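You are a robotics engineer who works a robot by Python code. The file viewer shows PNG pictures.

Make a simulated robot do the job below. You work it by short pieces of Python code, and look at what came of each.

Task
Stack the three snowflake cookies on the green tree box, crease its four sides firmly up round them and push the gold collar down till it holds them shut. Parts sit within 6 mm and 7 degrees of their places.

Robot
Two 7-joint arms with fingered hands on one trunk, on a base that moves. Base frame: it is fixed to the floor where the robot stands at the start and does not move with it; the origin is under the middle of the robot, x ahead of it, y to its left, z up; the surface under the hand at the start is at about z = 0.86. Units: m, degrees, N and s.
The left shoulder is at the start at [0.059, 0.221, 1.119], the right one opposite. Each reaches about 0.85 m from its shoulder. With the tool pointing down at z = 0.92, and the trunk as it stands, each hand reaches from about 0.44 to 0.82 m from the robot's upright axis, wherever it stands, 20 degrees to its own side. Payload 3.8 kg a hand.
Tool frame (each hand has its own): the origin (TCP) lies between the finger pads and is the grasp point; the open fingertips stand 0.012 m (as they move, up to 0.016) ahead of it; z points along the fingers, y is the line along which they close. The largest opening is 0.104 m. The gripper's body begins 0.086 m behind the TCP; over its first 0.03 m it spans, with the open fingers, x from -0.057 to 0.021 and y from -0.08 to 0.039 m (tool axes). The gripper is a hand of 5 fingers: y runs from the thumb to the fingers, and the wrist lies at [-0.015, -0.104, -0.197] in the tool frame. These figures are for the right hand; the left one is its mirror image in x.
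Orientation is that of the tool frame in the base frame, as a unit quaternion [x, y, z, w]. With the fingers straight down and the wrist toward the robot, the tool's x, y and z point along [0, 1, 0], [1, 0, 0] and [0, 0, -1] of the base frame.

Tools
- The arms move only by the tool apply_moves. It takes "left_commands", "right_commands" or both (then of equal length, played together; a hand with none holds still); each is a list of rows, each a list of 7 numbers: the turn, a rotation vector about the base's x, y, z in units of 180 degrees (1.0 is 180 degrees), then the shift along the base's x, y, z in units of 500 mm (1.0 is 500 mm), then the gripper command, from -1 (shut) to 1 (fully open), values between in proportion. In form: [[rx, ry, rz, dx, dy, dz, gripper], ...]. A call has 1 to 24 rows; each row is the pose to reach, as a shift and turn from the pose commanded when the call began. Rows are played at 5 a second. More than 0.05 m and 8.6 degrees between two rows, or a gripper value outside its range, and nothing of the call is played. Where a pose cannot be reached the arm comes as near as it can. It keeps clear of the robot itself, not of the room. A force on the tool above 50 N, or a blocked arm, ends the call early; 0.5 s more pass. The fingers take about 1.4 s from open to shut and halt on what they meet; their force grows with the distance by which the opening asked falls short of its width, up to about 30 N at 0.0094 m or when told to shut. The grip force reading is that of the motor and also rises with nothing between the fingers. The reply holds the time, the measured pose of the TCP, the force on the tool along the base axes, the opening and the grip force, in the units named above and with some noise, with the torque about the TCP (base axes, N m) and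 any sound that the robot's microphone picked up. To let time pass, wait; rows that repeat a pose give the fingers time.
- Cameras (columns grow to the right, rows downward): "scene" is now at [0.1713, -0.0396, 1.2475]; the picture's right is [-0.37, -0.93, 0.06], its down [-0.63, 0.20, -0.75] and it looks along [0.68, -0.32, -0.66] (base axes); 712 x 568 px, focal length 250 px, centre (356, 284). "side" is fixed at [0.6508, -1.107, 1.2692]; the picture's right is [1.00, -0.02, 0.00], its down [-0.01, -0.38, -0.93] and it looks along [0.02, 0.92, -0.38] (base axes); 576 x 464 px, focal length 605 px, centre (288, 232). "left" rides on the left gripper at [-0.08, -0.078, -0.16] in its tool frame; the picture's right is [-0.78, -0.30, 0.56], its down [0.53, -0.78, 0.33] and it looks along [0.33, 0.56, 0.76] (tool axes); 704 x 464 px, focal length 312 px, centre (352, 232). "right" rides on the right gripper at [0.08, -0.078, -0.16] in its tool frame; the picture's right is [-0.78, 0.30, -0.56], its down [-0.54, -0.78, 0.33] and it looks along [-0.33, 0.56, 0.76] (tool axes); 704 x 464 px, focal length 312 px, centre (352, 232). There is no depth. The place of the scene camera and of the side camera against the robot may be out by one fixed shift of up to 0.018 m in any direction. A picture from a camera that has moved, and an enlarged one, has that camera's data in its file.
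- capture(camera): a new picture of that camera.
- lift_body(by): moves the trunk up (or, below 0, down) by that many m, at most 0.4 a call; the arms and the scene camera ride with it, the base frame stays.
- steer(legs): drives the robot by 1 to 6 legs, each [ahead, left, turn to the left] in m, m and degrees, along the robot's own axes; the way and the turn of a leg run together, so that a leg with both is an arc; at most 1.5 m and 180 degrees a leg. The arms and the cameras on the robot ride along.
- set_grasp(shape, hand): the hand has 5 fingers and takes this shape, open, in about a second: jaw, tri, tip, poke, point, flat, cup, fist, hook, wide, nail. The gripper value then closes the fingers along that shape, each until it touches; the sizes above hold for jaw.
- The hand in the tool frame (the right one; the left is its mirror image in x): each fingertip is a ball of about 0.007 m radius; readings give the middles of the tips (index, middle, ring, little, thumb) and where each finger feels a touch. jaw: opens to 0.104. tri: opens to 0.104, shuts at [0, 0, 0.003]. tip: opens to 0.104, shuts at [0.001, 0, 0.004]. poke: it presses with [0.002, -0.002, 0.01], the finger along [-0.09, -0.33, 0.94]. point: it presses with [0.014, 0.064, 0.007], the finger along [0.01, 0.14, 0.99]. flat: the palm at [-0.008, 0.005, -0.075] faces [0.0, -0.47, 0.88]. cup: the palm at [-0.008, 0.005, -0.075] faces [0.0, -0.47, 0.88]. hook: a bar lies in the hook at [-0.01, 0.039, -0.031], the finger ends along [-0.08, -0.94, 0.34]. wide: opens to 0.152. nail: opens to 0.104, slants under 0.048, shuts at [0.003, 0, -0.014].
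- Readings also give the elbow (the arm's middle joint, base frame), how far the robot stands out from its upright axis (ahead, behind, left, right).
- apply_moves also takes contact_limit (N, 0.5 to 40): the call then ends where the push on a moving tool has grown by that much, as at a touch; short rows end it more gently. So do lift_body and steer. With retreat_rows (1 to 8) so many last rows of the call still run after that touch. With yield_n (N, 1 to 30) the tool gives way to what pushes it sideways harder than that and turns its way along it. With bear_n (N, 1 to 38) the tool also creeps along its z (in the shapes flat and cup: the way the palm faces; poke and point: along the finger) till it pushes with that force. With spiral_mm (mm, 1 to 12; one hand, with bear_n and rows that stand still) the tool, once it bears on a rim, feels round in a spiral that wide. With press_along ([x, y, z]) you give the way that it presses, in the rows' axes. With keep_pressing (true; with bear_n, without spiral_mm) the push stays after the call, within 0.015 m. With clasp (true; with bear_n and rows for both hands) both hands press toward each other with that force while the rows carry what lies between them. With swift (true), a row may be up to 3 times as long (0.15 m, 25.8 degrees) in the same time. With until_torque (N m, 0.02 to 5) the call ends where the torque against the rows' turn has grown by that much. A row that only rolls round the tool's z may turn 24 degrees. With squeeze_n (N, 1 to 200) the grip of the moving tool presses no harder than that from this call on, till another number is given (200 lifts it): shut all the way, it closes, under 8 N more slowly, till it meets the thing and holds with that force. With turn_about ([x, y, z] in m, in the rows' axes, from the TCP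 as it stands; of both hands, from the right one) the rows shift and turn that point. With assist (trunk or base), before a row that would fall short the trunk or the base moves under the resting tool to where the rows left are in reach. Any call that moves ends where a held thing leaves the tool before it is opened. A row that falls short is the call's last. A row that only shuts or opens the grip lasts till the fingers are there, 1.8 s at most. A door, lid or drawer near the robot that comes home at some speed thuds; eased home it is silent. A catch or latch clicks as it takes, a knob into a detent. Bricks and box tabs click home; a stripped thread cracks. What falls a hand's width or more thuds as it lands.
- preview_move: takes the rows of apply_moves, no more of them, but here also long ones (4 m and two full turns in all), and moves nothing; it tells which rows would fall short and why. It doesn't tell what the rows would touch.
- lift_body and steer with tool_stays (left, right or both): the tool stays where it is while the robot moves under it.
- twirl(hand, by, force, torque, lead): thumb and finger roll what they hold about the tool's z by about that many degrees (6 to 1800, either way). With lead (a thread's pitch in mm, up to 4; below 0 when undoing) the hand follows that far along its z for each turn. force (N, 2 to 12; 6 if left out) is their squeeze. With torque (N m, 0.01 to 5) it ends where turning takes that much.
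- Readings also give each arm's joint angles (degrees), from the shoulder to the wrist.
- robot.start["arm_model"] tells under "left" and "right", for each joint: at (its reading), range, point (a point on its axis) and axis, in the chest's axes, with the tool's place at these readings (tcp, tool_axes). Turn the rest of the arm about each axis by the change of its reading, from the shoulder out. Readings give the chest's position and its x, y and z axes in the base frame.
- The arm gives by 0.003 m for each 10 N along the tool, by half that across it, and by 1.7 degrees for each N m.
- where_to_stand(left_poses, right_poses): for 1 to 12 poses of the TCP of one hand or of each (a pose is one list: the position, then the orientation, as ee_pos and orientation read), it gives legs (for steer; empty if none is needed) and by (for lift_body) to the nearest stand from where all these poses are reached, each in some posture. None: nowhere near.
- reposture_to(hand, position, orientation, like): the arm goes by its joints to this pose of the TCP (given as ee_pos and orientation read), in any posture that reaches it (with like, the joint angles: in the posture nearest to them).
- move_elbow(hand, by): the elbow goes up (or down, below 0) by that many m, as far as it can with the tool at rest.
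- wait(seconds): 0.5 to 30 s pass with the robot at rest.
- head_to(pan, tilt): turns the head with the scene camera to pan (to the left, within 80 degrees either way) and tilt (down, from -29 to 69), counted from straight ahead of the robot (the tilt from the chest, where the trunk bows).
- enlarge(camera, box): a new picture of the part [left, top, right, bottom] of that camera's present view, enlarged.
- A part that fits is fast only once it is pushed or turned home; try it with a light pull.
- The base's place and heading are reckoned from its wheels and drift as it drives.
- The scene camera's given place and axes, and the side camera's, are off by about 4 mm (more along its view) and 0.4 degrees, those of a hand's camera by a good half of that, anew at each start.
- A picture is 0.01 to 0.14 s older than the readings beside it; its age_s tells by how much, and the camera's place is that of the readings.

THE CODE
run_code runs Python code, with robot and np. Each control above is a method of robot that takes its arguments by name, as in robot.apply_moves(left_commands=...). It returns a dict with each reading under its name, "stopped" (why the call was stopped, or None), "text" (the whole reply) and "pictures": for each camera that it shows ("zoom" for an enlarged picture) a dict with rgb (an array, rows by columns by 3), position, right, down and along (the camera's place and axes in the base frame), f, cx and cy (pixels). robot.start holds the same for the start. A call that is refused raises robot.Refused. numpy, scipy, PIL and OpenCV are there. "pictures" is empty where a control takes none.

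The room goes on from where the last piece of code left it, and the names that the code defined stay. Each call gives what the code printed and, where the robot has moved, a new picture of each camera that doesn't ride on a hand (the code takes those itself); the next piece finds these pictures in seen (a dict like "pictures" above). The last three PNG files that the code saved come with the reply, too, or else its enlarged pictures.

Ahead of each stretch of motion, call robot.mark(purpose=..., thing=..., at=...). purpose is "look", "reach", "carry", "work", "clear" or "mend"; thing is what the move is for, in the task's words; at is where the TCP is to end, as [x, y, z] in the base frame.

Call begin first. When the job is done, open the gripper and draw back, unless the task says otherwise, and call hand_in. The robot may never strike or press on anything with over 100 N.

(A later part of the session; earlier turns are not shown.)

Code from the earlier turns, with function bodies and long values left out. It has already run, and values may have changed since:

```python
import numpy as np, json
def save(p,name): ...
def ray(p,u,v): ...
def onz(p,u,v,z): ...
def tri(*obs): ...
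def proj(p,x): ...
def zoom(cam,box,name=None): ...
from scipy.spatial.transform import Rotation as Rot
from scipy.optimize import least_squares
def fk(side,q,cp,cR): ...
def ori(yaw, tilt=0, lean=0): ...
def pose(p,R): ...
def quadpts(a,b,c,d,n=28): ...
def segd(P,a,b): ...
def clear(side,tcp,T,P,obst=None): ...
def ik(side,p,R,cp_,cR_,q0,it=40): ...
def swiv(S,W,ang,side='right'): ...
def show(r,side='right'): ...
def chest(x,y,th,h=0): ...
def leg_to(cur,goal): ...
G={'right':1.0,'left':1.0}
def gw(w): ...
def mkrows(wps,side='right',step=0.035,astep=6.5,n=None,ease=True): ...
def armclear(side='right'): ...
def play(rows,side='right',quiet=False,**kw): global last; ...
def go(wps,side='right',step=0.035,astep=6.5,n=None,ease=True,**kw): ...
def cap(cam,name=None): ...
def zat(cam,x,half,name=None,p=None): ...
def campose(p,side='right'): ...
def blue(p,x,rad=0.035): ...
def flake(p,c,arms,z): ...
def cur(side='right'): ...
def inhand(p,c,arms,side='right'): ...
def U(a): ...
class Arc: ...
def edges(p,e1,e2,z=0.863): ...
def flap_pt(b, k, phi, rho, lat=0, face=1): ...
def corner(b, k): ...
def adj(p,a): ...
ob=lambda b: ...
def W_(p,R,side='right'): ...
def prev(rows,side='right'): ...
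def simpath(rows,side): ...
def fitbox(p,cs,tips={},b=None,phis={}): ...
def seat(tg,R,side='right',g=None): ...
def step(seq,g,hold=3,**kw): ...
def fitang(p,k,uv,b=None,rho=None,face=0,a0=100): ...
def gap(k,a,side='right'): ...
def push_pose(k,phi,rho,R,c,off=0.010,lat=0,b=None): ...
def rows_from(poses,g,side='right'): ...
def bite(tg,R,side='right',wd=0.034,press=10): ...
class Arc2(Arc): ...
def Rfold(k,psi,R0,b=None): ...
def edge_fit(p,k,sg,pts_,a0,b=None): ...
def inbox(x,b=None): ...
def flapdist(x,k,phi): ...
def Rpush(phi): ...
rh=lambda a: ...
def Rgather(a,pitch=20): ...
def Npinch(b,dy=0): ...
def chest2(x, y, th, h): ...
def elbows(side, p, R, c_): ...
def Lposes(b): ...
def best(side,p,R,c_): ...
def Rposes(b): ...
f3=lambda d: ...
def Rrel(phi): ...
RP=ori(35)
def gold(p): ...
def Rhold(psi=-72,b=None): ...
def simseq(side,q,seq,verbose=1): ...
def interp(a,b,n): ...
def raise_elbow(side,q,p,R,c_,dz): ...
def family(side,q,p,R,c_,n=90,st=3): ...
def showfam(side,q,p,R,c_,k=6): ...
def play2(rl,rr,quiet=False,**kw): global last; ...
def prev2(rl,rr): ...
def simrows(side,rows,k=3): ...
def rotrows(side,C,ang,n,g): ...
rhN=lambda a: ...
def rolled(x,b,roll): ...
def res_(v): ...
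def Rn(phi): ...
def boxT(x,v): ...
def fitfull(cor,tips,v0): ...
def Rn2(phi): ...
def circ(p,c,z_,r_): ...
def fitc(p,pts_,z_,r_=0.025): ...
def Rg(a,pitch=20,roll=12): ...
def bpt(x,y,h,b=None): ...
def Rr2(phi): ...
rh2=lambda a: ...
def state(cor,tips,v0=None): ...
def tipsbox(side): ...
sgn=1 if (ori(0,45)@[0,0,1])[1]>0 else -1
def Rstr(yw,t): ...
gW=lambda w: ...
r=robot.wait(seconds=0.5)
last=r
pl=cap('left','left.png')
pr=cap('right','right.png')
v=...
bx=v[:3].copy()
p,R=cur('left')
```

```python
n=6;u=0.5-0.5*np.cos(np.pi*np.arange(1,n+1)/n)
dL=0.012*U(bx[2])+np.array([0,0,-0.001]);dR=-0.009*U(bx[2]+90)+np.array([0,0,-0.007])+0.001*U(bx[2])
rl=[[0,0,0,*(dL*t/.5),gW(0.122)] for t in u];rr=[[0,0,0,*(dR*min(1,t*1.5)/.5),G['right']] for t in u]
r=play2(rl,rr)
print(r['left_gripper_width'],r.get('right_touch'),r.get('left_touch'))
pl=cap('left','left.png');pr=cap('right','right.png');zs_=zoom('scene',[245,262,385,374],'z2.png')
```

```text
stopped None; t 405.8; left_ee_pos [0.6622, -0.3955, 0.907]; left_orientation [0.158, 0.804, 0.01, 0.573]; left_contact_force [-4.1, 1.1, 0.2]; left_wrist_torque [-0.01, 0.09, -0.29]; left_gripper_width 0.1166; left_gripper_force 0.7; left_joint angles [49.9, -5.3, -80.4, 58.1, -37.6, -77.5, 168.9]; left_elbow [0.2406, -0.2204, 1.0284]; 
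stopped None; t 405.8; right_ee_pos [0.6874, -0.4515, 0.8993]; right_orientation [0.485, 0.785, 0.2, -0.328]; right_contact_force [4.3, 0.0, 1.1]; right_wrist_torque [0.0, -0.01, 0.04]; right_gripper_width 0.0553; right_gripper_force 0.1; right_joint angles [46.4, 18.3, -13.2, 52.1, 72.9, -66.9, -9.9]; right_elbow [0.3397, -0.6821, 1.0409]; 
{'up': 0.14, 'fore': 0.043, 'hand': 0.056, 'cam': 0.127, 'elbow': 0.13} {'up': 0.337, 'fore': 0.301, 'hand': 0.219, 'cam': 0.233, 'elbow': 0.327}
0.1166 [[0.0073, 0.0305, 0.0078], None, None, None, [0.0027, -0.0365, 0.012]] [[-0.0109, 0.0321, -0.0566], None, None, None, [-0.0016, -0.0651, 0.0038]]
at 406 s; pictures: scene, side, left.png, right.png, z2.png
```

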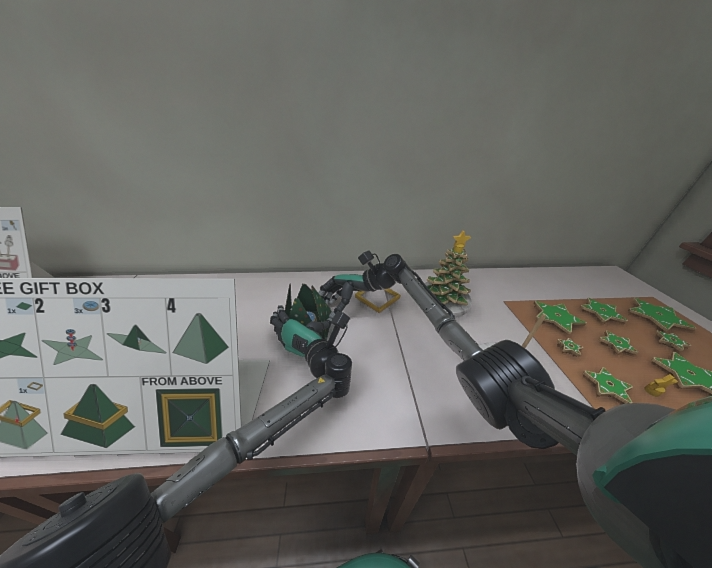

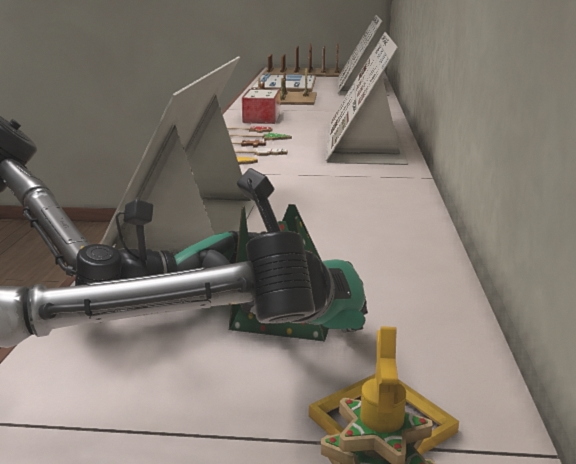

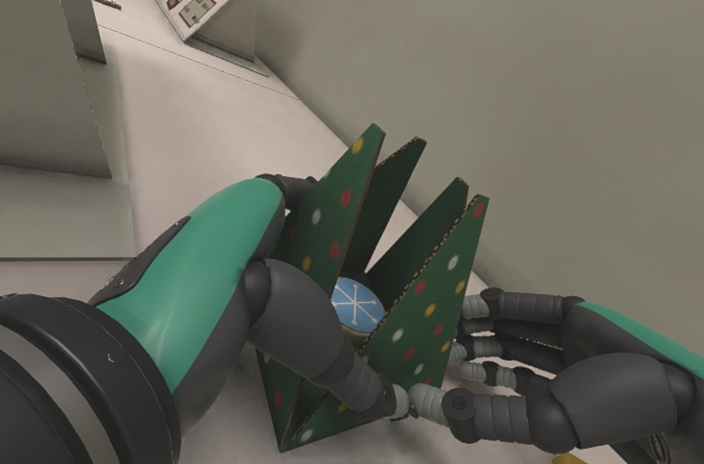

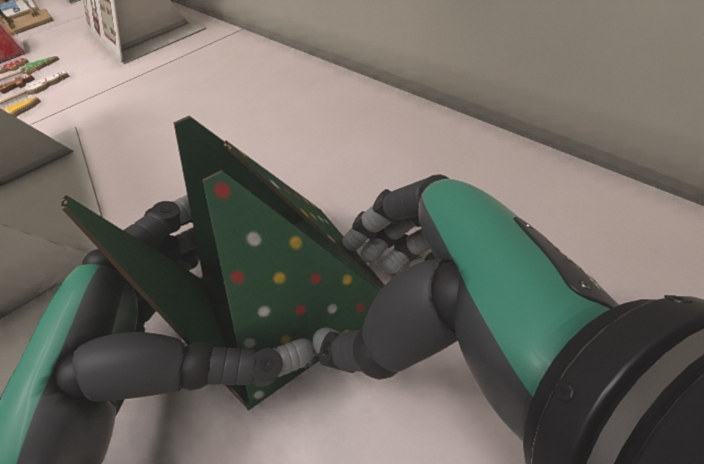

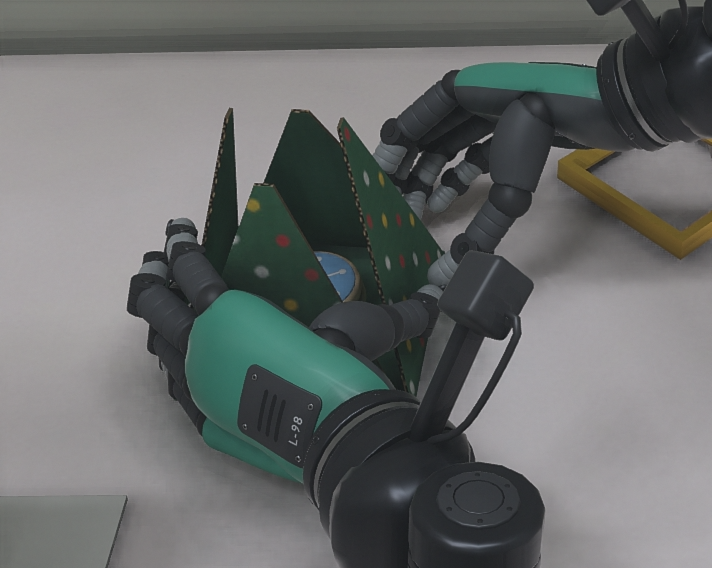

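```python
v=state([(pl,0,(366,276)),(pl,2,(280,451)),(pr,2,(249,409))],
 [(pr,0,(227,145)),(pr,1,(183,120)),(pr,2,(65,203)),(pr,3,(214,176)),(pl,0,(462,180)),(pl,1,(420,139)),(pl,2,(379,128)),(pl,3,(483,196))],[*bx,0,0,110,100,95,108])
bx=v[:3].copy();tipsbox('left');tipsbox('right')
```

```text
box [  0.6695  -0.3979 -13.6683] F L N R [110.  101.5  91.8 105.7] [ 0.1 -1.7  2.7  1.  -2.6 -1.8 -2.1  0.1 -2.1 -1.8 -2.7 -2.4 -3.5 -1.9
  2.6  1.5  3.8  0.4  2.5 -0.2  1.5 -0.7]
left TCP [-0.0092  0.0008  0.0457]
[[-0.0074  0.0637  0.0644]
 [-0.0116  0.0669  0.0489]
 [-0.0196  0.0641  0.0328]
 [-0.0436  0.0661  0.0253]
 [-0.0123 -0.0629  0.0322]]
right TCP [ 0.0298 -0.0487  0.0394]
[[ 0.0529 -0.0206  0.0403]
 [ 0.0609 -0.0302  0.0296]
 [ 0.0695 -0.0394  0.0197]
 [ 0.0833 -0.0534  0.0179]
 [ 0.0032 -0.0689  0.0368]]
at 406 s; pictures: none, as the robot has not moved
```

```python
p,R=cur('right');idx=p+R@np.array(last['right_fingertips'][0])
rr=rotrows('right',idx,10,5,G['right']);
for r_,t in zip(rr,[0.1,0.35,0.65,0.9,1]):
    r_[3:6]=list(np.array(r_[3:6])+(-0.002*U(bx[2]+90))*t/.5)
rr+=[rr[-1]]*4
rl=[[0,0,0,0,0,0,gW(w)] for w in (0.118,0.118,0.116,0.113,0.110,0.107,0.107,0.107,0.107)]
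pv=prev2(rl,rr);print(pv[:100])
if pv.startswith('every row'):
    r=play2(rl,rr)
    print(r['left_gripper_width'],r.get('right_touch'),r.get('left_touch'))
    pl=cap('left','left.png');pr=cap('right','right.png');zs_=zoom('scene',[245,262,385,374],'z2.png')
```

```text
every row is in reach
left fingertips at the last pose, as now bent (base frame): [[0.679, -0.334, 0
stopped None; t 408.4; left_ee_pos [0.6619, -0.3947, 0.9086]; left_orientation [0.156, 0.804, 0.012, 0.574]; left_contact_force [-1.0, 1.2, 2.8]; left_wrist_torque [0.02, 0.09, 0.03]; left_gripper_width 0.1057; left_gripper_force 2.6; left_joint angles [50.0, -5.7, -80.3, 57.5, -37.7, -77.6, 169.0]; left_elbow [0.2434, -0.2219, 1.0306]; 
stopped None; t 408.4; right_ee_pos [0.6874, -0.4567, 0.8997]; right_orientation [0.416, 0.824, 0.171, -0.344]; right_contact_force [0.0, -0.2, 0.2]; right_wrist_torque [0.03, -0.04, -0.02]; right_gripper_width 0.058; right_gripper_force 0.0; right_joint angles [59.5, 15.3, -14.0, 29.0, 76.2, -74.2, -27.0]; right_elbow [0.3712, -0.6558, 1.0911]; 
{'up': 0.14, 'fore': 0.044, 'hand': 0.056, 'cam': 0.128, 'elbow': 0.13} {'up': 0.308, 'fore': 0.295, 'hand': 0.229, 'cam': 0.252, 'elbow': 0.298}
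0.1057 [[0.0069, 0.0324, 0.0085], None, None, None, None] [[-0.0086, 0.03, -0.0523], None, None, [0.0434, 0.0404, -0.0361], [0.0008, -0.0354, -0.0512]]
at 409 s; pictures: scene, side, left.png, right.png, z2.png
```

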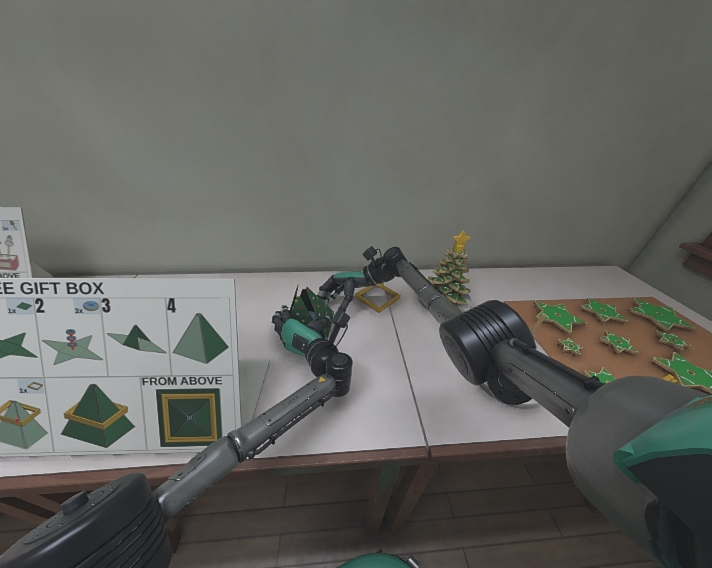

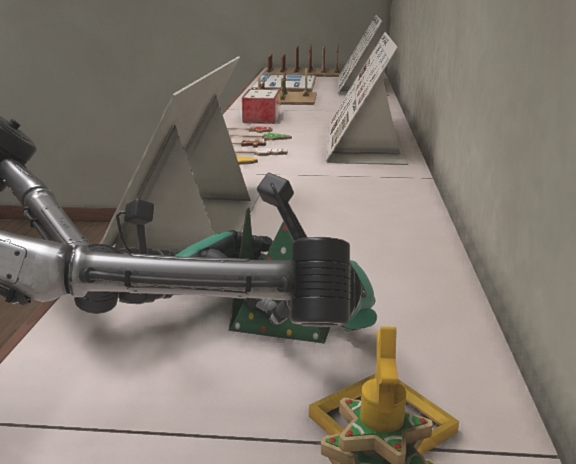

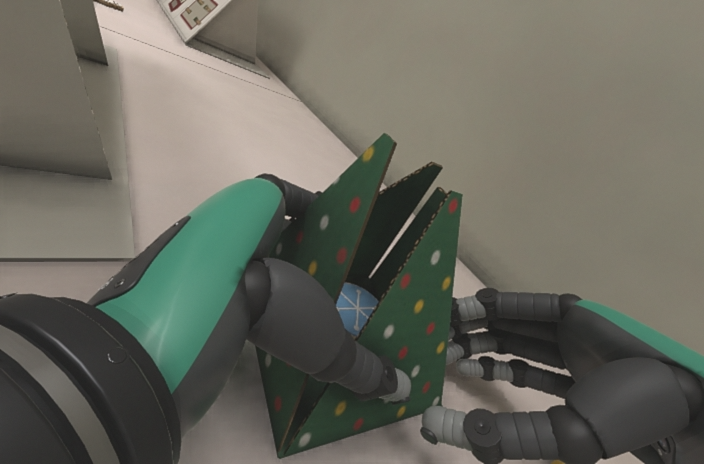

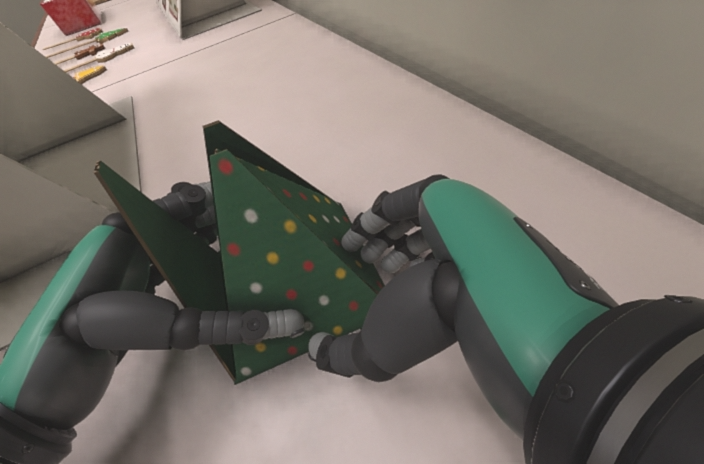

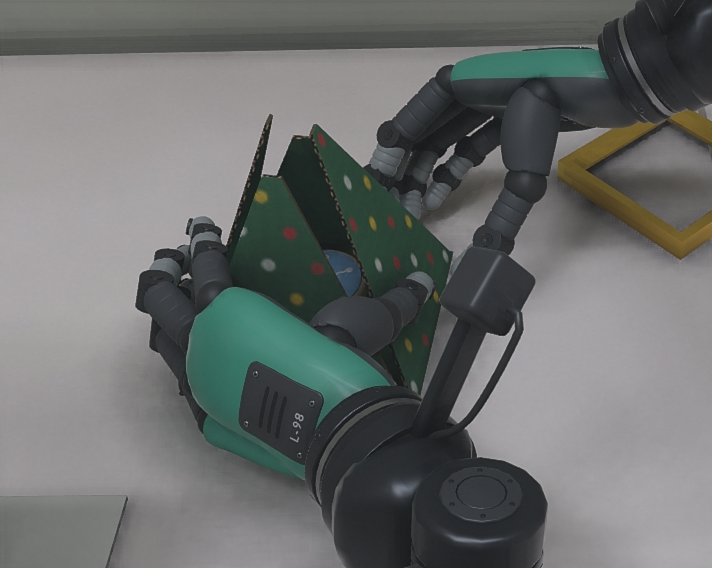

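```python
v=state([(pl,2,(278,458)),(pr,2,(236,383)),(pl,3,(443,410))],
 [(pr,1,(211,124)),(pr,2,(97,166)),(pr,3,(218,153)),(pl,0,(442,190)),(pl,1,(437,165)),(pl,2,(392,137)),(pl,3,(455,193))],[*bx,0,0,115,108,95,112])
bx=v[:3].copy();tipsbox('left');tipsbox('right')
p,R=cur('left');print([inbox(p+R@np.array(t)).round(3) for t in last['left_touch'] if t])
```

```text
box [  0.6701  -0.403  -15.5702] F L N R [117.3 108.4  94.3 114. ] [ 2.8 -1.1 -5.5 -0.4  0.8 -1.  -4.  -2.5 -4.8 -4.5 -3.6 -5.   0.6  2.7
  5.1  1.6  4.2  1.7  0.6 -1.3]
left TCP [-0.0107  0.0042  0.0467]
[[-0.0068  0.06    0.0626]
 [-0.0141  0.0656  0.0475]
 [-0.0222  0.063   0.0325]
 [-0.0452  0.0653  0.0251]
 [-0.0072 -0.0536  0.0349]]
right TCP [ 0.0332 -0.0486  0.0366]
[[ 0.0492 -0.0161  0.0376]
 [ 0.0598 -0.0241  0.0268]
 [ 0.0701 -0.0313  0.0168]
 [ 0.0865 -0.0422  0.015 ]
 [ 0.0086 -0.0768  0.0349]]
[array([-0.057,  0.027,  0.078]), array([-0.061,  0.048,  0.027]), array([-0.058, -0.035,  0.056])]
at 409 s; pictures: none, as the robot has not moved
```

```python
p,R=cur('right')
COLP=np.array([0.757,-0.613,0.8675])+ori(35)@np.array([-0.005,0,0])
tgc=np.array([0.757,-0.613,0.873])
wpsC=[(p+0.012*U(bx[2])+[0,0,0.002],Rstr(49,44),gW(0.066)),(p+0.021*U(bx[2])-0.006*U(bx[2]+90)+[0,0,0.007],Rstr(46,42),gW(0.08)),(np.array([0.717,-0.515,0.925]),ori(33,sgn*32),gW(0.095)),(np.array([0.745,-0.585,0.94]),ori(34,sgn*10),gW(0.118)),(np.array([0.756,-0.611,0.925]),RP,gW(0.124))]
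rr=mkrows(wpsC,'right',step=0.014,n=18)
pv=prev2([[0,0,0,0,0,0,G['left']]]*len(rr),rr);print(pv[:200]);simrows('right',rr,3)
```

```text
every row is in reach
left fingertips at the last pose, as now bent (base frame): [[0.681, -0.344, 0.924], [0.676, -0.335, 0.909], [0.668, -0.335, 0.895], [0.646, -0.326, 0.887], [0.651, -0.451, 0.897
[ 0.696 -0.46   0.899] [ 60.  15. -14.  28.  76. -73. -27.] [ 0.37 -0.66  1.09] [ 0.7  -0.64  1.03] 0.0 card 0.234 tree 0.101
[ 0.71  -0.476  0.909] [ 57.  18. -15.  38.  73. -70. -20.] [ 0.36 -0.67  1.08] [ 0.69 -0.65  1.05] 0.0 card 0.254 tree 0.104
[ 0.715 -0.508  0.923] [ 57.  22. -17.  42.  71. -72. -21.] [ 0.36 -0.69  1.09] [ 0.69 -0.67  1.08] 0.0 card 0.265 tree 0.101
[ 0.727 -0.543  0.933] [ 58.  25. -19.  47.  66. -73. -21.] [ 0.36 -0.71  1.09] [ 0.69 -0.68  1.11] 0.0 card 0.271 tree 0.095
[ 0.741 -0.576  0.94 ] [ 58.  28. -22.  51.  61. -71. -22.] [ 0.36 -0.72  1.09] [ 0.69 -0.68  1.13] 0.0 card 0.274 tree 0.085
[ 0.751 -0.6    0.934] [ 57.  30. -25.  54.  57. -68. -24.] [ 0.36 -0.73  1.09] [ 0.68 -0.68  1.13] 0.0 card 0.277 tree 0.078
[ 0.756 -0.611  0.925] [ 56.  31. -26.  55.  55. -66. -25.] [ 0.36 -0.73  1.09] [ 0.68 -0.68  1.12] 0.0 card 0.279 tree 0.076
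at 409 s; pictures: scene, side
```

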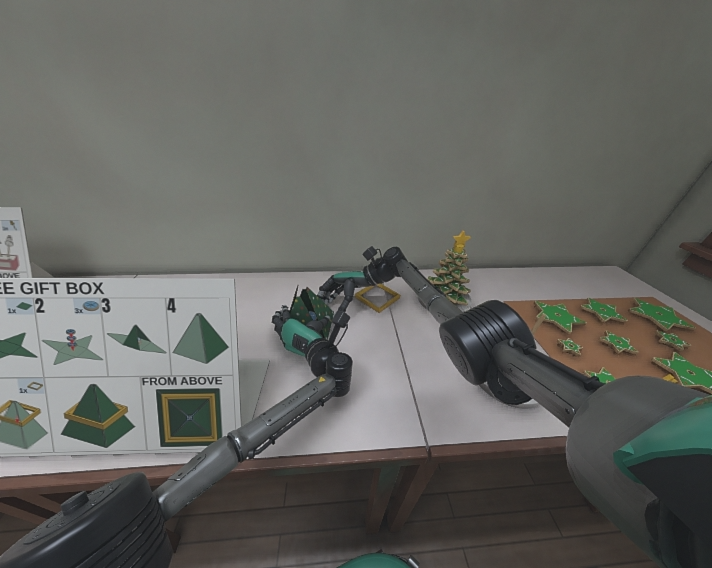

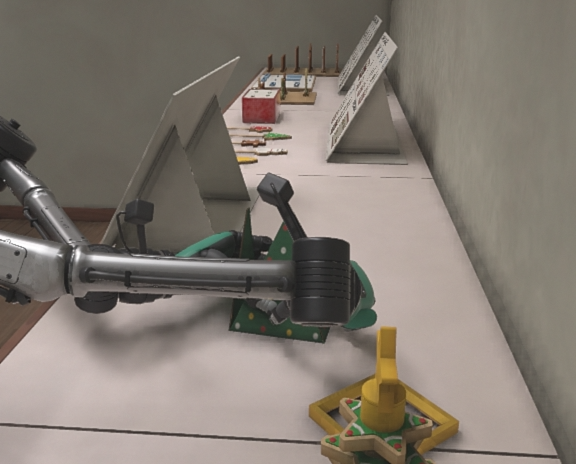

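```python
robot.mark(purpose='reach',thing='gold collar',at=[float(v) for v in tgc])
ra=mkrows(wpsC[:2],'right',n=7)
rb=mkrows(wpsC,'right',n=20)
rb=[r_ for r_ in rb if r_[4]*.5<ra[-1][4]*.5-0.003]
r=play(ra+rb[:17],'right',squeeze_n=10)
print(r['left_gripper_width'],r['left_gripper_force'],r.get('left_touch'))
pl=cap('left','left.png');pr=cap('right','right.png');z=zat('right',COLP,100,'z1.png',pr)
```

```text
stopped None; t 413.6; right_ee_pos [0.7554, -0.6086, 0.9261]; right_orientation [0.461, 0.888, 0.0, -0.001]; right_contact_force [0.2, 0.1, 0.1]; right_wrist_torque [-0.02, 0.02, 0.0]; right_gripper_width 0.1242; right_gripper_force 0.1; right_joint angles [55.8, 30.6, -24.7, 55.1, 53.7, -66.3, -24.9]; right_elbow [0.356, -0.7292, 1.0876]; 
  extra {'left_touch': [None, None, None, [0.0445, 0.0403, -0.034], [0.0012, -0.0358, -0.0508]], "right joints allow a turn about the tool's z of": [110.0, -20.0]} clear {'up': 0.382, 'fore': 0.34, 'hand': 0.351, 'cam': 0.276, 'elbow': 0.372}
0.0994 0.0 [None, None, None, [0.0445, 0.0403, -0.034], [0.0012, -0.0358, -0.0508]]
at 414 s; pictures: scene, side, left.png, right.png, z1.png
```

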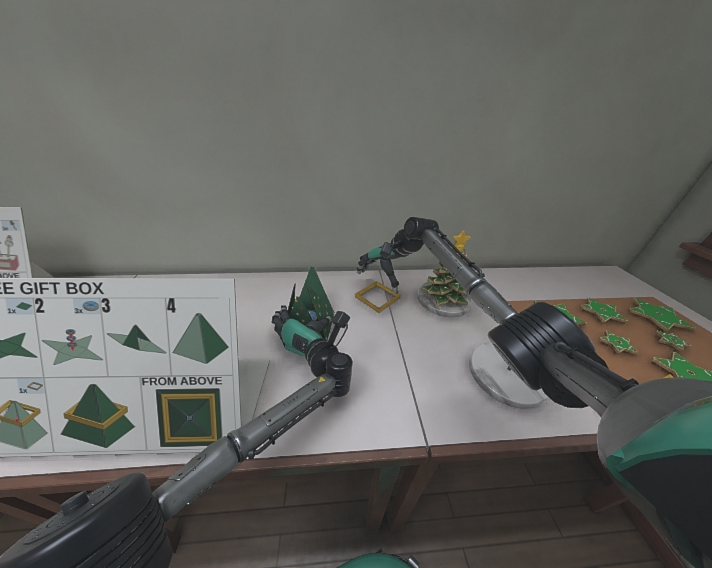

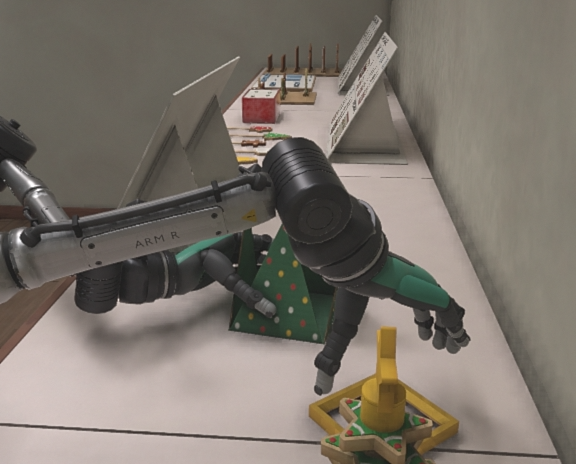

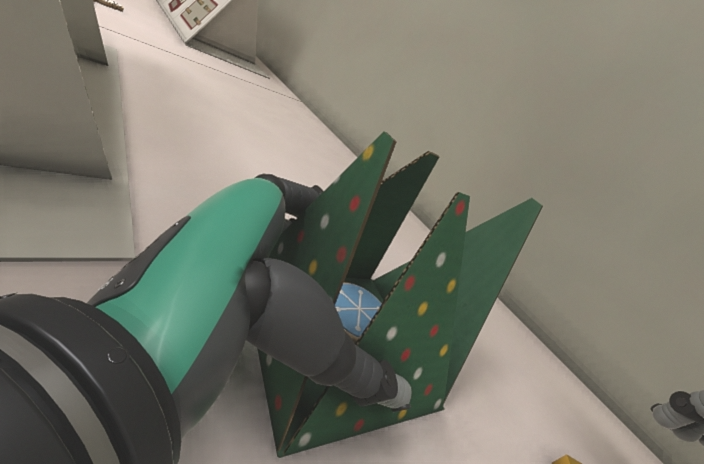

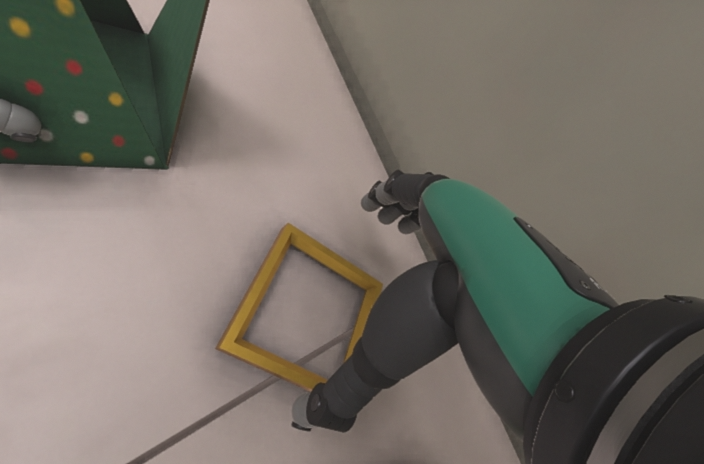

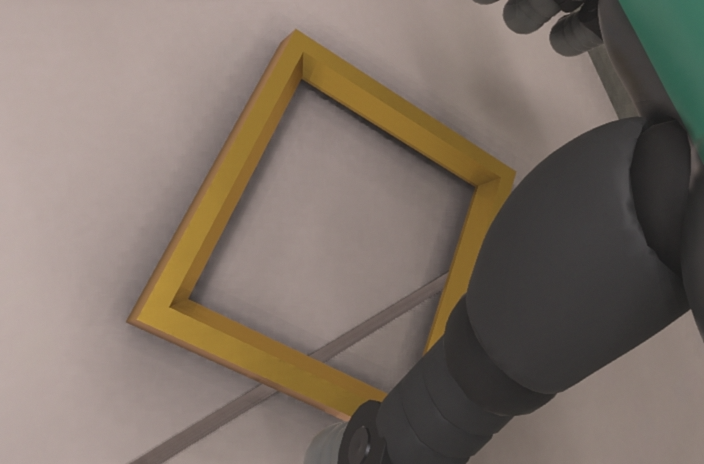

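```python
cc=[onz(z,*uv,0.874) for uv in [(129,319),(295,29),(516,172)]];print(np.round(cc,4))
cen=(cc[0]+cc[2])/2;d1=cc[1]-cc[0];d2=cc[2]-cc[1];yw=(np.degrees(np.arctan2(d1[1],d1[0]))+np.degrees(np.arctan2(d2[1],d2[0]))+90)/2
print(cen,yw,np.linalg.norm(d1),np.linalg.norm(d2))
RC=ori(yw,0,0);tgc=cen-RC@np.array([-0.006,0,0]);print(tgc)
r=go([((tgc[0],tgc[1],0.89),RC,0.58),((tgc[0],tgc[1],0.876),RC,0.56)],'right',step=0.016)
p,R=cur('right');print(p)
dz=0.8712-p[2];d=np.array([tgc[0]-p[0],tgc[1]-p[1],0])
r=play([[0,0,0,*((d+[0,0,dz*0.7])/.5),0.52],[0,0,0,*((d+[0,0,dz])/.5),0.45],[0,0,0,*((d+[0,0,dz])/.5),0.3]]+[[0,0,0,*((d+[0,0,dz])/.5),0.1]]*3,'right',squeeze_n=10)
print(r['right_fingertips'],cur('right')[0])
z=zat('right',cen,110,'z1.png')
```

```text
[[ 0.6879 -0.6037  0.874 ]
 [ 0.7719 -0.5474  0.874 ]
 [ 0.8295 -0.6302  0.874 ]]
[ 0.7587 -0.617   0.874 ] 34.328254157736275 0.1011210920384991 0.10085095148962397
[ 0.7553 -0.612   0.874 ]
stopped None; t 414.9; right_ee_pos [0.7561, -0.6112, 0.8753]; right_orientation [0.465, 0.886, 0.002, 0.002]; right_contact_force [-0.3, -0.7, -0.2]; right_wrist_torque [0.01, 0.01, 0.01]; right_gripper_width 0.1175; right_gripper_force 0.1; right_joint angles [53.0, 28.7, -24.5, 50.2, 53.6, -59.9, -28.4]; right_elbow [0.3484, -0.7237, 1.0756]; 
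  extra {'left_touch': [None, None, None, [0.0447, 0.041, -0.0341], [0.0009, -0.0351, -0.0515]], "right joints allow a turn about the tool's z of": [100.0, -20.0]} clear {'up': 0.375, 'fore': 0.343, 'hand': 0.337, 'cam': 0.29, 'elbow': 0.365}
[ 0.7556 -0.6114  0.876 ]
stopped None; t 417.2; right_ee_pos [0.7556, -0.6109, 0.8726]; right_orientation [0.464, 0.886, 0.0, 0.002]; right_contact_force [1.7, -0.2, 3.7]; right_wrist_torque [-0.12, 0.18, 0.03]; right_gripper_width 0.0971; right_gripper_force 10.2; right_joint angles [53.3, 28.4, -24.6, 49.2, 53.6, -59.6, -28.9]; right_elbow [0.3515, -0.7234, 1.0742]; 
  extra {'left_mean force': [-0.07, -0.07, 1.48], 'left_touch': [None, None, None, [0.0451, 0.041, -0.0333], [0.0015, -0.0363, -0.0509]], 'right_mean force': [0.95, 0.12, 2.46], 'right_touch': [[0.0064, 0.0511, -0.0025], [-0.0109, 0.0507, 0.0048], [-0.0284, 0.0511, -0.0002], None, [-0.0008, -0.0508, -0.0023]], "right joints allow a turn about the tool's z of": [100.0, -20.0]} clear {'up': 0.373, 'fore': 0.342, 'hand': 0.337, 'cam': 0.291, 'elbow': 0.363}
[[0.0059, 0.0568, 0.0037], [-0.0104, 0.056, 0.0038], [-0.0275, 0.0554, -0.0004], [-0.0417, 0.0492, -0.0148], [-0.0008, -0.0581, 0.0024]] [ 0.7553 -0.6117  0.8715]
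at 417 s; pictures: scene, side, z1.png
```

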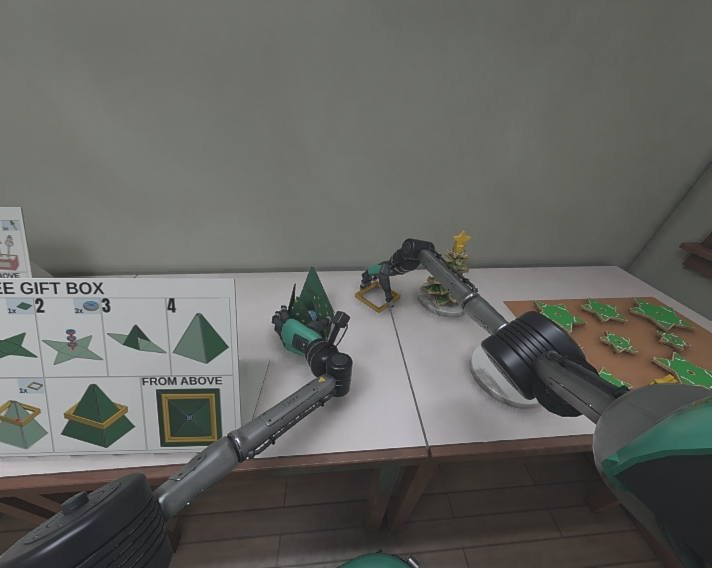

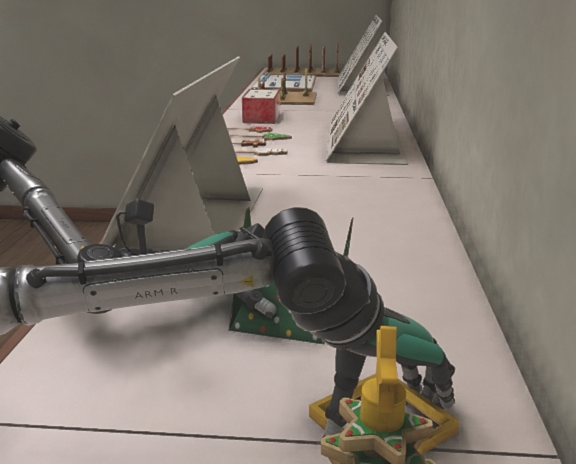

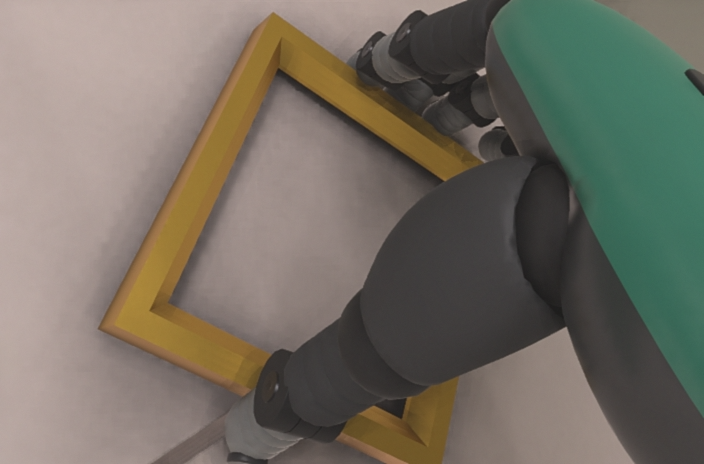

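```python
cT=np.array([-0.006,0,0.0055])   # collar centre in the tool frame (refined after the lift)
def Rcol(th,b=None):
    b=bx if b is None else b
    return Rot.from_rotvec(U(b[2]+90)*np.radians(th)).as_matrix()@ori(b[2])
def colpose(xc,yc,hc,th):
    R=Rcol(th);return bpt(xc,yc,hc)-R@cT,R
hovC=colpose(0.043,0,0.168,12)
wpsK=[((0.755,-0.612,0.885),RC,0.1),((0.754,-0.61,0.93),RC,0.1),((0.745,-0.575,1.01),ori(22),0.1),((0.725,-0.49,1.045),ori(0)@Rot.from_euler('x',0,degrees=True).as_matrix(),0.1),(*hovC,0.1)]
rr=mkrows(wpsK,'right',n=18)
ext=rows_from([colpose(0.046,0,0.135,16),colpose(0.015,0,0.133,21),colpose(-0.016,0,0.1326,22),colpose(-0.019,0,0.118,0),colpose(0,0,0.116,0)],0.1,'right')
pv=prev2([[0,0,0,0,0,0,G['left']]]*(len(rr)+5),rr+ext);print(pv[:500]);simrows('right',rr+ext,2)
```

```text
every row is in reach
left fingertips at the last pose, as now bent (base frame): [[0.681, -0.342, 0.925], [0.677, -0.334, 0.91], [0.668, -0.335, 0.895], [0.646, -0.326, 0.887], [0.649, -0.454, 0.896]]
right fingertips at the last pose, as now bent (base frame): [[0.729, -0.407, 0.98], [0.723, -0.423, 0.979], [0.719, -0.44, 0.983], [0.708, -0.451, 0.998], [0.616, -0.382, 0.981]]
[ 0.755 -0.612  0.884] [ 53.  29. -25.  51.  53. -61. -27.] [ 0.35 -0.73  1.08] [ 0.68 -0.68  1.08] 0.0 card 0.288 tree 0.084
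[ 0.754 -0.611  0.917] [ 55.  31. -24.  55.  53. -65. -25.] [ 0.35 -0.73  1.08] [ 0.68 -0.68  1.11] 0.0 card 0.279 tree 0.078
[ 0.752 -0.604  0.959] [ 56.  32. -25.  61.  51. -70. -18.] [ 0.36 -0.74  1.09] [ 0.67 -0.67  1.16] 0.0 card 0.263 tree 0.074
[ 0.747 -0.581  1.003] [ 58.  32. -26.  69.  44. -75.  -2.] [ 0.36 -0.73  1.1 ] [ 0.66 -0.64  1.2 ] 0.0 card 0.229 tree 0.075
[ 0.739 -0.551  1.027] [ 60.  29. -29.  74.  37. -80.  13.] [ 0.36 -0.72  1.1 ] [ 0.64 -0.59  1.22] 0.0 card 0.194 tree 0.084
[ 0.729 -0.511  1.042] [ 62.  25. -32.  76.  28. -86.  27.] [ 0.37 -0.7   1.1 ] [ 0.63 -0.54  1.24] 0.0 card 0.158 tree 0.104
[ 0.723 -0.475  1.045] [ 64.  19. -35.  74.  21. -90.  38.] [ 0.38 -0.67  1.11] [ 0.62 -0.48  1.24] 0.0 card 0.136 tree 0.131
[ 0.718 -0.444  1.043] [ 68.  13. -36.  66.  19. -94.  44.] [ 0.39 -0.63  1.12] [ 0.63 -0.45  1.25] 0.0 card 0.137 tree 0.167
[ 0.715 -0.419  1.038] [ 73.   6. -37.  55.  18. -95.  48.] [ 0.39 -0.6   1.14] [ 0.64 -0.42  1.25] 0.0 card 0.134 tree 0.202
[ 0.717 -0.41   1.002] [ 76.   2. -36.  41.  20. -91.  47.] [ 0.39 -0.57  1.16] [ 0.67 -0.41  1.22] 0.0 card 0.125 tree 0.228
[ 0.658 -0.393  1.   ] [  68.    4.  -34.   58.   22. -103.   51.] [ 0.38 -0.59  1.12] [ 0.63 -0.4   1.22] 0.0 card 0.105 tree 0.206
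[ 0.672 -0.397  0.983] [ 59.  10. -43.  76.   9. -96.  60.] [ 0.36 -0.62  1.08] [ 0.57 -0.38  1.18] 0.0 card 0.046 tree 0.174
[ 0.672 -0.397  0.983] [ 59.  10. -43.  76.   9. -96.  60.] [ 0.36 -0.62  1.08] [ 0.57 -0.38  1.18] 0.0 card 0.046 tree 0.174
at 417 s; pictures: scene, side
```

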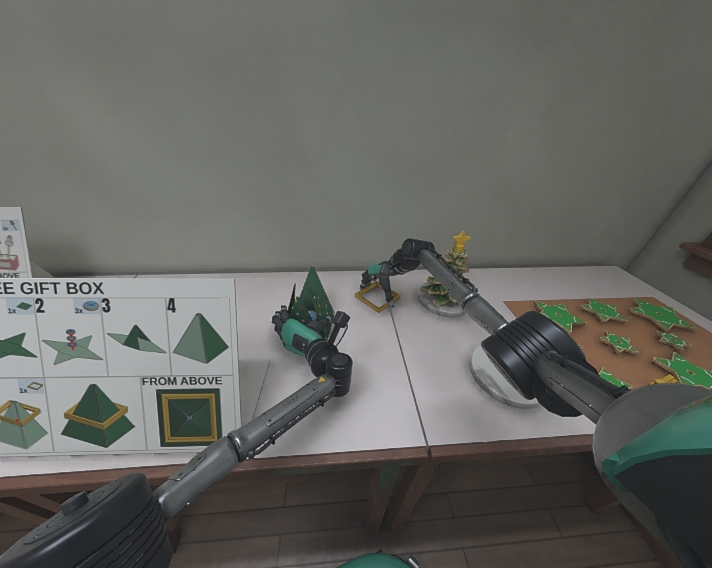

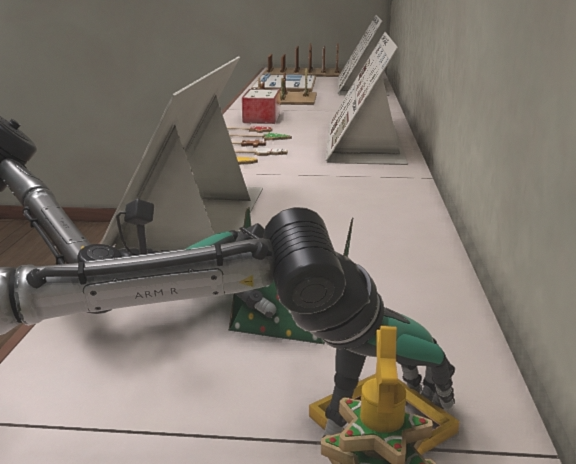

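```python
robot.mark(purpose='carry',thing='gold collar',at=[float(v) for v in colpose(0,0,0.116,0)[0]])
r=go([((0.7553,-0.6117,0.884),None,0.1),((0.755,-0.611,0.905),None,0.1)],'right',n=5)
print(r.get('right_touch'))
ok=r['stopped'] is None and r['right_gripper_width']>0.093
if ok:
    r=go(wpsK[1:],'right',n=16)
    print(r.get('right_touch'),r.get('left_touch'))
pl=cap('left','left.png');pr=cap('right','right.png');z=zat('right',cur('right')[0]+[0,0,-0.02],130,'z1.png',pr)
```

```text
stopped None; t 418.6; right_ee_pos [0.7556, -0.6121, 0.9049]; right_orientation [0.465, 0.885, 0.001, 0.002]; right_contact_force [-0.6, 1.0, -1.1]; right_wrist_torque [-0.01, -0.01, 0.0]; right_gripper_width 0.097; right_gripper_force 9.7; right_joint angles [53.6, 30.3, -24.1, 54.5, 53.2, -63.6, -25.7]; right_elbow [0.3532, -0.7316, 1.0817]; 
  extra {'left_touch': [None, None, None, [0.0446, 0.0416, -0.0343], [0.0016, -0.0355, -0.0513]], 'right_touch': [[0.006, 0.0497, -0.0001], [-0.0114, 0.05, 0.0035], [-0.0273, 0.0504, 0.0013], None, [0.0013, -0.0519, -0.0008]], "right joints allow a turn about the tool's z of": [100.0, -20.0]} clear {'up': 0.382, 'fore': 0.342, 'hand': 0.346, 'cam': 0.282, 'elbow': 0.373}
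[[0.006, 0.0497, -0.0001], [-0.0114, 0.05, 0.0035], [-0.0273, 0.0504, 0.0013], None, [0.0013, -0.0519, -0.0008]]
stopped None; t 422.3; right_ee_pos [0.7137, -0.4083, 1.0345]; right_orientation [0.791, 0.602, -0.066, -0.084]; right_contact_force [0.4, 0.0, -1.3]; right_wrist_torque [0.0, -0.03, -0.03]; right_gripper_width 0.0942; right_gripper_force 10.0; right_joint angles [75.0, 3.4, -36.1, 48.9, 18.2, -95.2, 48.4]; right_elbow [0.3902, -0.5837, 1.1556]; 
  extra {'left_touch': [None, None, None, [0.0449, 0.0411, -0.0335], [0.0012, -0.0361, -0.0505]], 'right_touch': [[0.0063, 0.0506, -0.002], [-0.0106, 0.0508, 0.0044], [-0.0264, 0.0489, 0.0002], None, [0.0005, -0.0516, -0.0014]], "right joints allow a turn about the tool's z of": [20.0, -80.0]} clear {'up': 0.237, 'fore': 0.127, 'hand': 0.143, 'cam': 0.151, 'elbow': 0.227}
[[0.0063, 0.0506, -0.002], [-0.0106, 0.0508, 0.0044], [-0.0264, 0.0489, 0.0002], None, [0.0005, -0.0516, -0.0014]] [None, None, None, [0.0449, 0.0411, -0.0335], [0.0012, -0.0361, -0.0505]]
at 422 s; pictures: scene, side, left.png, right.png, z1.png
```

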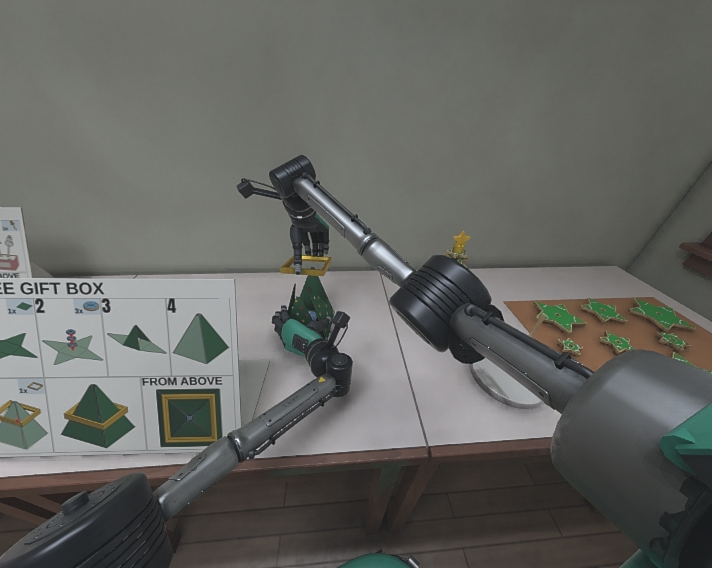

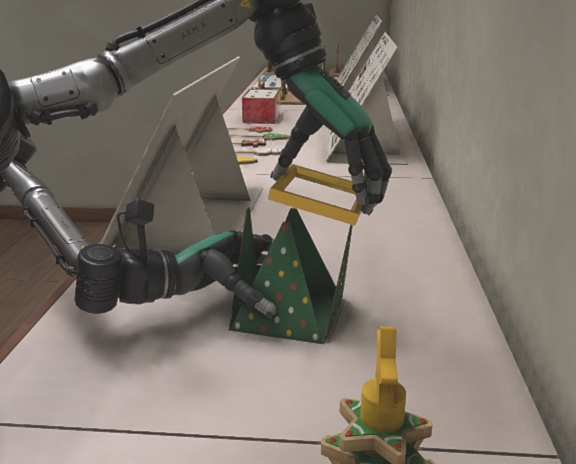

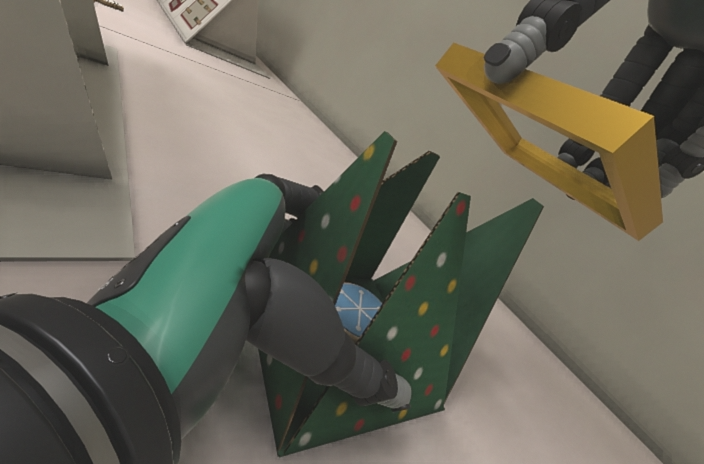

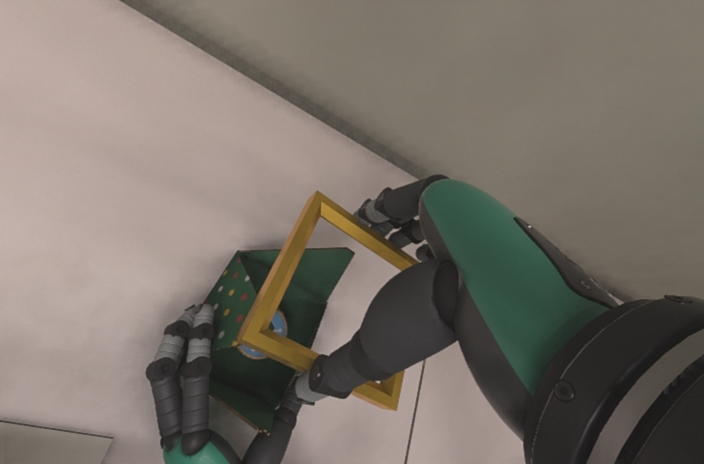

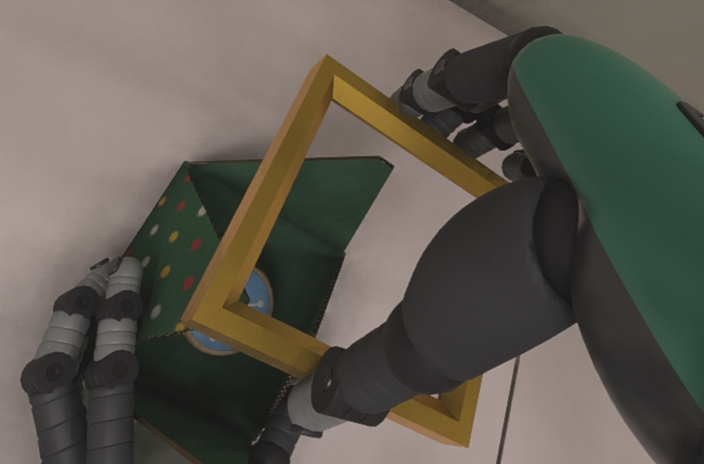

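```python
zs_=zoom('side',[225,150,395,287],'z2.png')
def colpt(c,Rc,sx,sy,sz,half=0.0505): return c+Rc@np.array([sx*half,sy*half,sz*0.0065])
def fitcol(obs,c0,Rc0):
    def res_(v):
        Rc=Rot.from_rotvec(v[3:]).as_matrix()@Rc0
        return np.ravel([(proj(p,colpt(v[:3],Rc,*s))-uv)*312/p['f'] for p,s,uv in obs])
    f=least_squares(res_,[*c0,0,0,0]);print(f.fun.round(1));return f.x[:3],Rot.from_rotvec(f.x[3:]).as_matrix()@Rc0
M=np.array([[0,1,0],[1,0,0],[0,0,-1.]])  # collar axes in tool axes
p,R=cur('right')
obsR=[(z,(1,1,1),(329,55)),(z,(-1,1,1),(193,321)),(z,(-1,1,-1),(181,321)),(z,(-1,-1,1),(467,447))]
obsL=[(pl,(-1,1,-1),(436,66)),(pl,(-1,1,1),(456,43)),(pl,(-1,-1,1),(654,117)),(pl,(-1,-1,-1),(612,154)),(pl,(1,-1,-1),(640,240)),(pl,(1,-1,1),(662,224))]
for o in (obsR,obsL,obsR+obsL):
    c,Rc=fitcol(o,p+R@cT,R@M);print('in tool',(R.T@(c-p)).round(4),np.degrees(Rot.from_matrix(M@R.T@Rc).as_rotvec()).round(1),'box',inbox(c).round(4))
for nm,a,b in [('F',(z,387,161),(pl,535,201)),('N',(pr,262,431),(pl,390,137)),('FL',(z,188,162),(pl,372,279))]:
    x,e=tri(a,b);print(nm,inbox(x).round(4),e)
```

```text
[ 0.1 -0.1 -0.2 -0.5  0.3  0.6 -0.1 -0. ]
in tool [-0.0075  0.001   0.0068] [-1.1 -2.1  0.1] box [0.0431 0.0002 0.1674]
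[ 0.9 -0.9 -1.4  0.1 -1.7  1.6  1.9 -1.4 -0.4  1.   0.8 -0.6]
in tool [-0.0068 -0.0002  0.0075] [ 0.2 -0.3  0. ] box [0.0418 0.0009 0.1669]
[-1.2  0.2 -0.5 -0.9 -1.1  0.7 -1.3  0.5  1.9 -0.7 -0.4  0.3 -1.5  1.9
  2.2 -1.2 -0.1  1.   1.  -0.6]
in tool [-0.0067  0.0004  0.0072] [ 0.3 -0.3 -0. ] box [0.0425 0.001  0.1671]
F [0.0804 0.0022 0.1372] [0.0017, 0.0017]
N [-0.0493  0.0023  0.1373] [0.0004, 0.0004]
FL [0.0617 0.0599 0.0002] [0.0013, 0.0013]
at 422 s; pictures: z2.png
```

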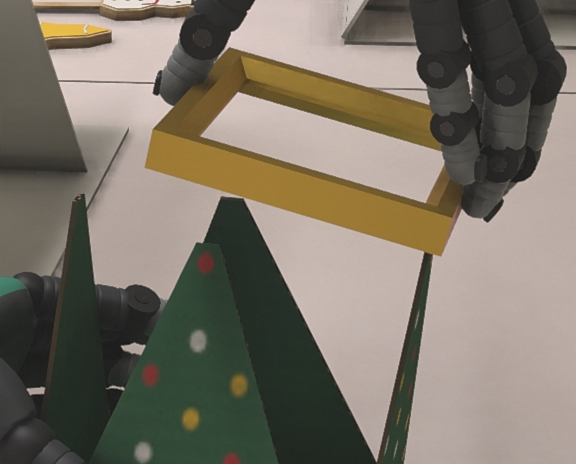

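```python
cT=np.array([-0.0068,0.0004,0.007])
K=[(0.047,0.160,13),(0.0495,0.149,14.5),(0.050,0.140,16),(0.049,0.136,17),(0.045,0.135,18),(0.038,0.1345,19.3),(0.029,0.134,20.6),(0.019,0.1335,21.8),(0.009,0.133,22.6),(0.0,0.133,23),(-0.007,0.133,23),(-0.012,0.133,23),(-0.0145,0.133,23)]
rows=rows_from([colpose(x,0.002,h,t) for x,h,t in K],0.1,'right')
pv=prev2([[0,0,0,0,0,0,G['left']]]*len(rows),rows);print(pv[:100])
if pv.startswith('every row'):
    robot.mark(purpose='work',thing='gold collar',at=[float(v) for v in colpose(0,0.002,0.116,0)[0]])
    r=play(rows,'right')
    pl=cap('left','left.png');pr=cap('right');z=zat('right',cur('right')[0]+[0,0,-0.02],130,'z1.png',pr);zs_=zoom('side',[205,150,375,287],'z2.png')
```

```text
every row is in reach
left fingertips at the last pose, as now bent (base frame): [[0.681, -0.342, 0
stopped None; t 425.1; right_ee_pos [0.6621, -0.3937, 1.0008]; right_orientation [0.781, 0.592, -0.12, -0.158]; right_contact_force [0.8, 0.1, -1.5]; right_wrist_torque [0.05, -0.05, 0.01]; right_gripper_width 0.0941; right_gripper_force 10.1; right_joint angles [70.3, 5.1, -37.6, 55.0, 26.8, -102.1, 52.6]; right_elbow [0.3859, -0.5928, 1.1286]; 
  extra {'left_touch': [None, None, None, [0.0455, 0.0413, -0.034], [0.0008, -0.0353, -0.051]], 'right_touch': [[0.006, 0.0506, -0.002], [-0.0108, 0.0493, 0.0039], [-0.0276, 0.0496, 0.0005], None, [0.0004, -0.0516, -0.0012]], "right joints allow a turn about the tool's z of": [30.0, -90.0]} clear {'up': 0.244, 'fore': 0.109, 'hand': 0.114, 'cam': 0.121, 'elbow': 0.234}
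at 425 s; pictures: scene, side, left.png, z1.png, z2.png
```

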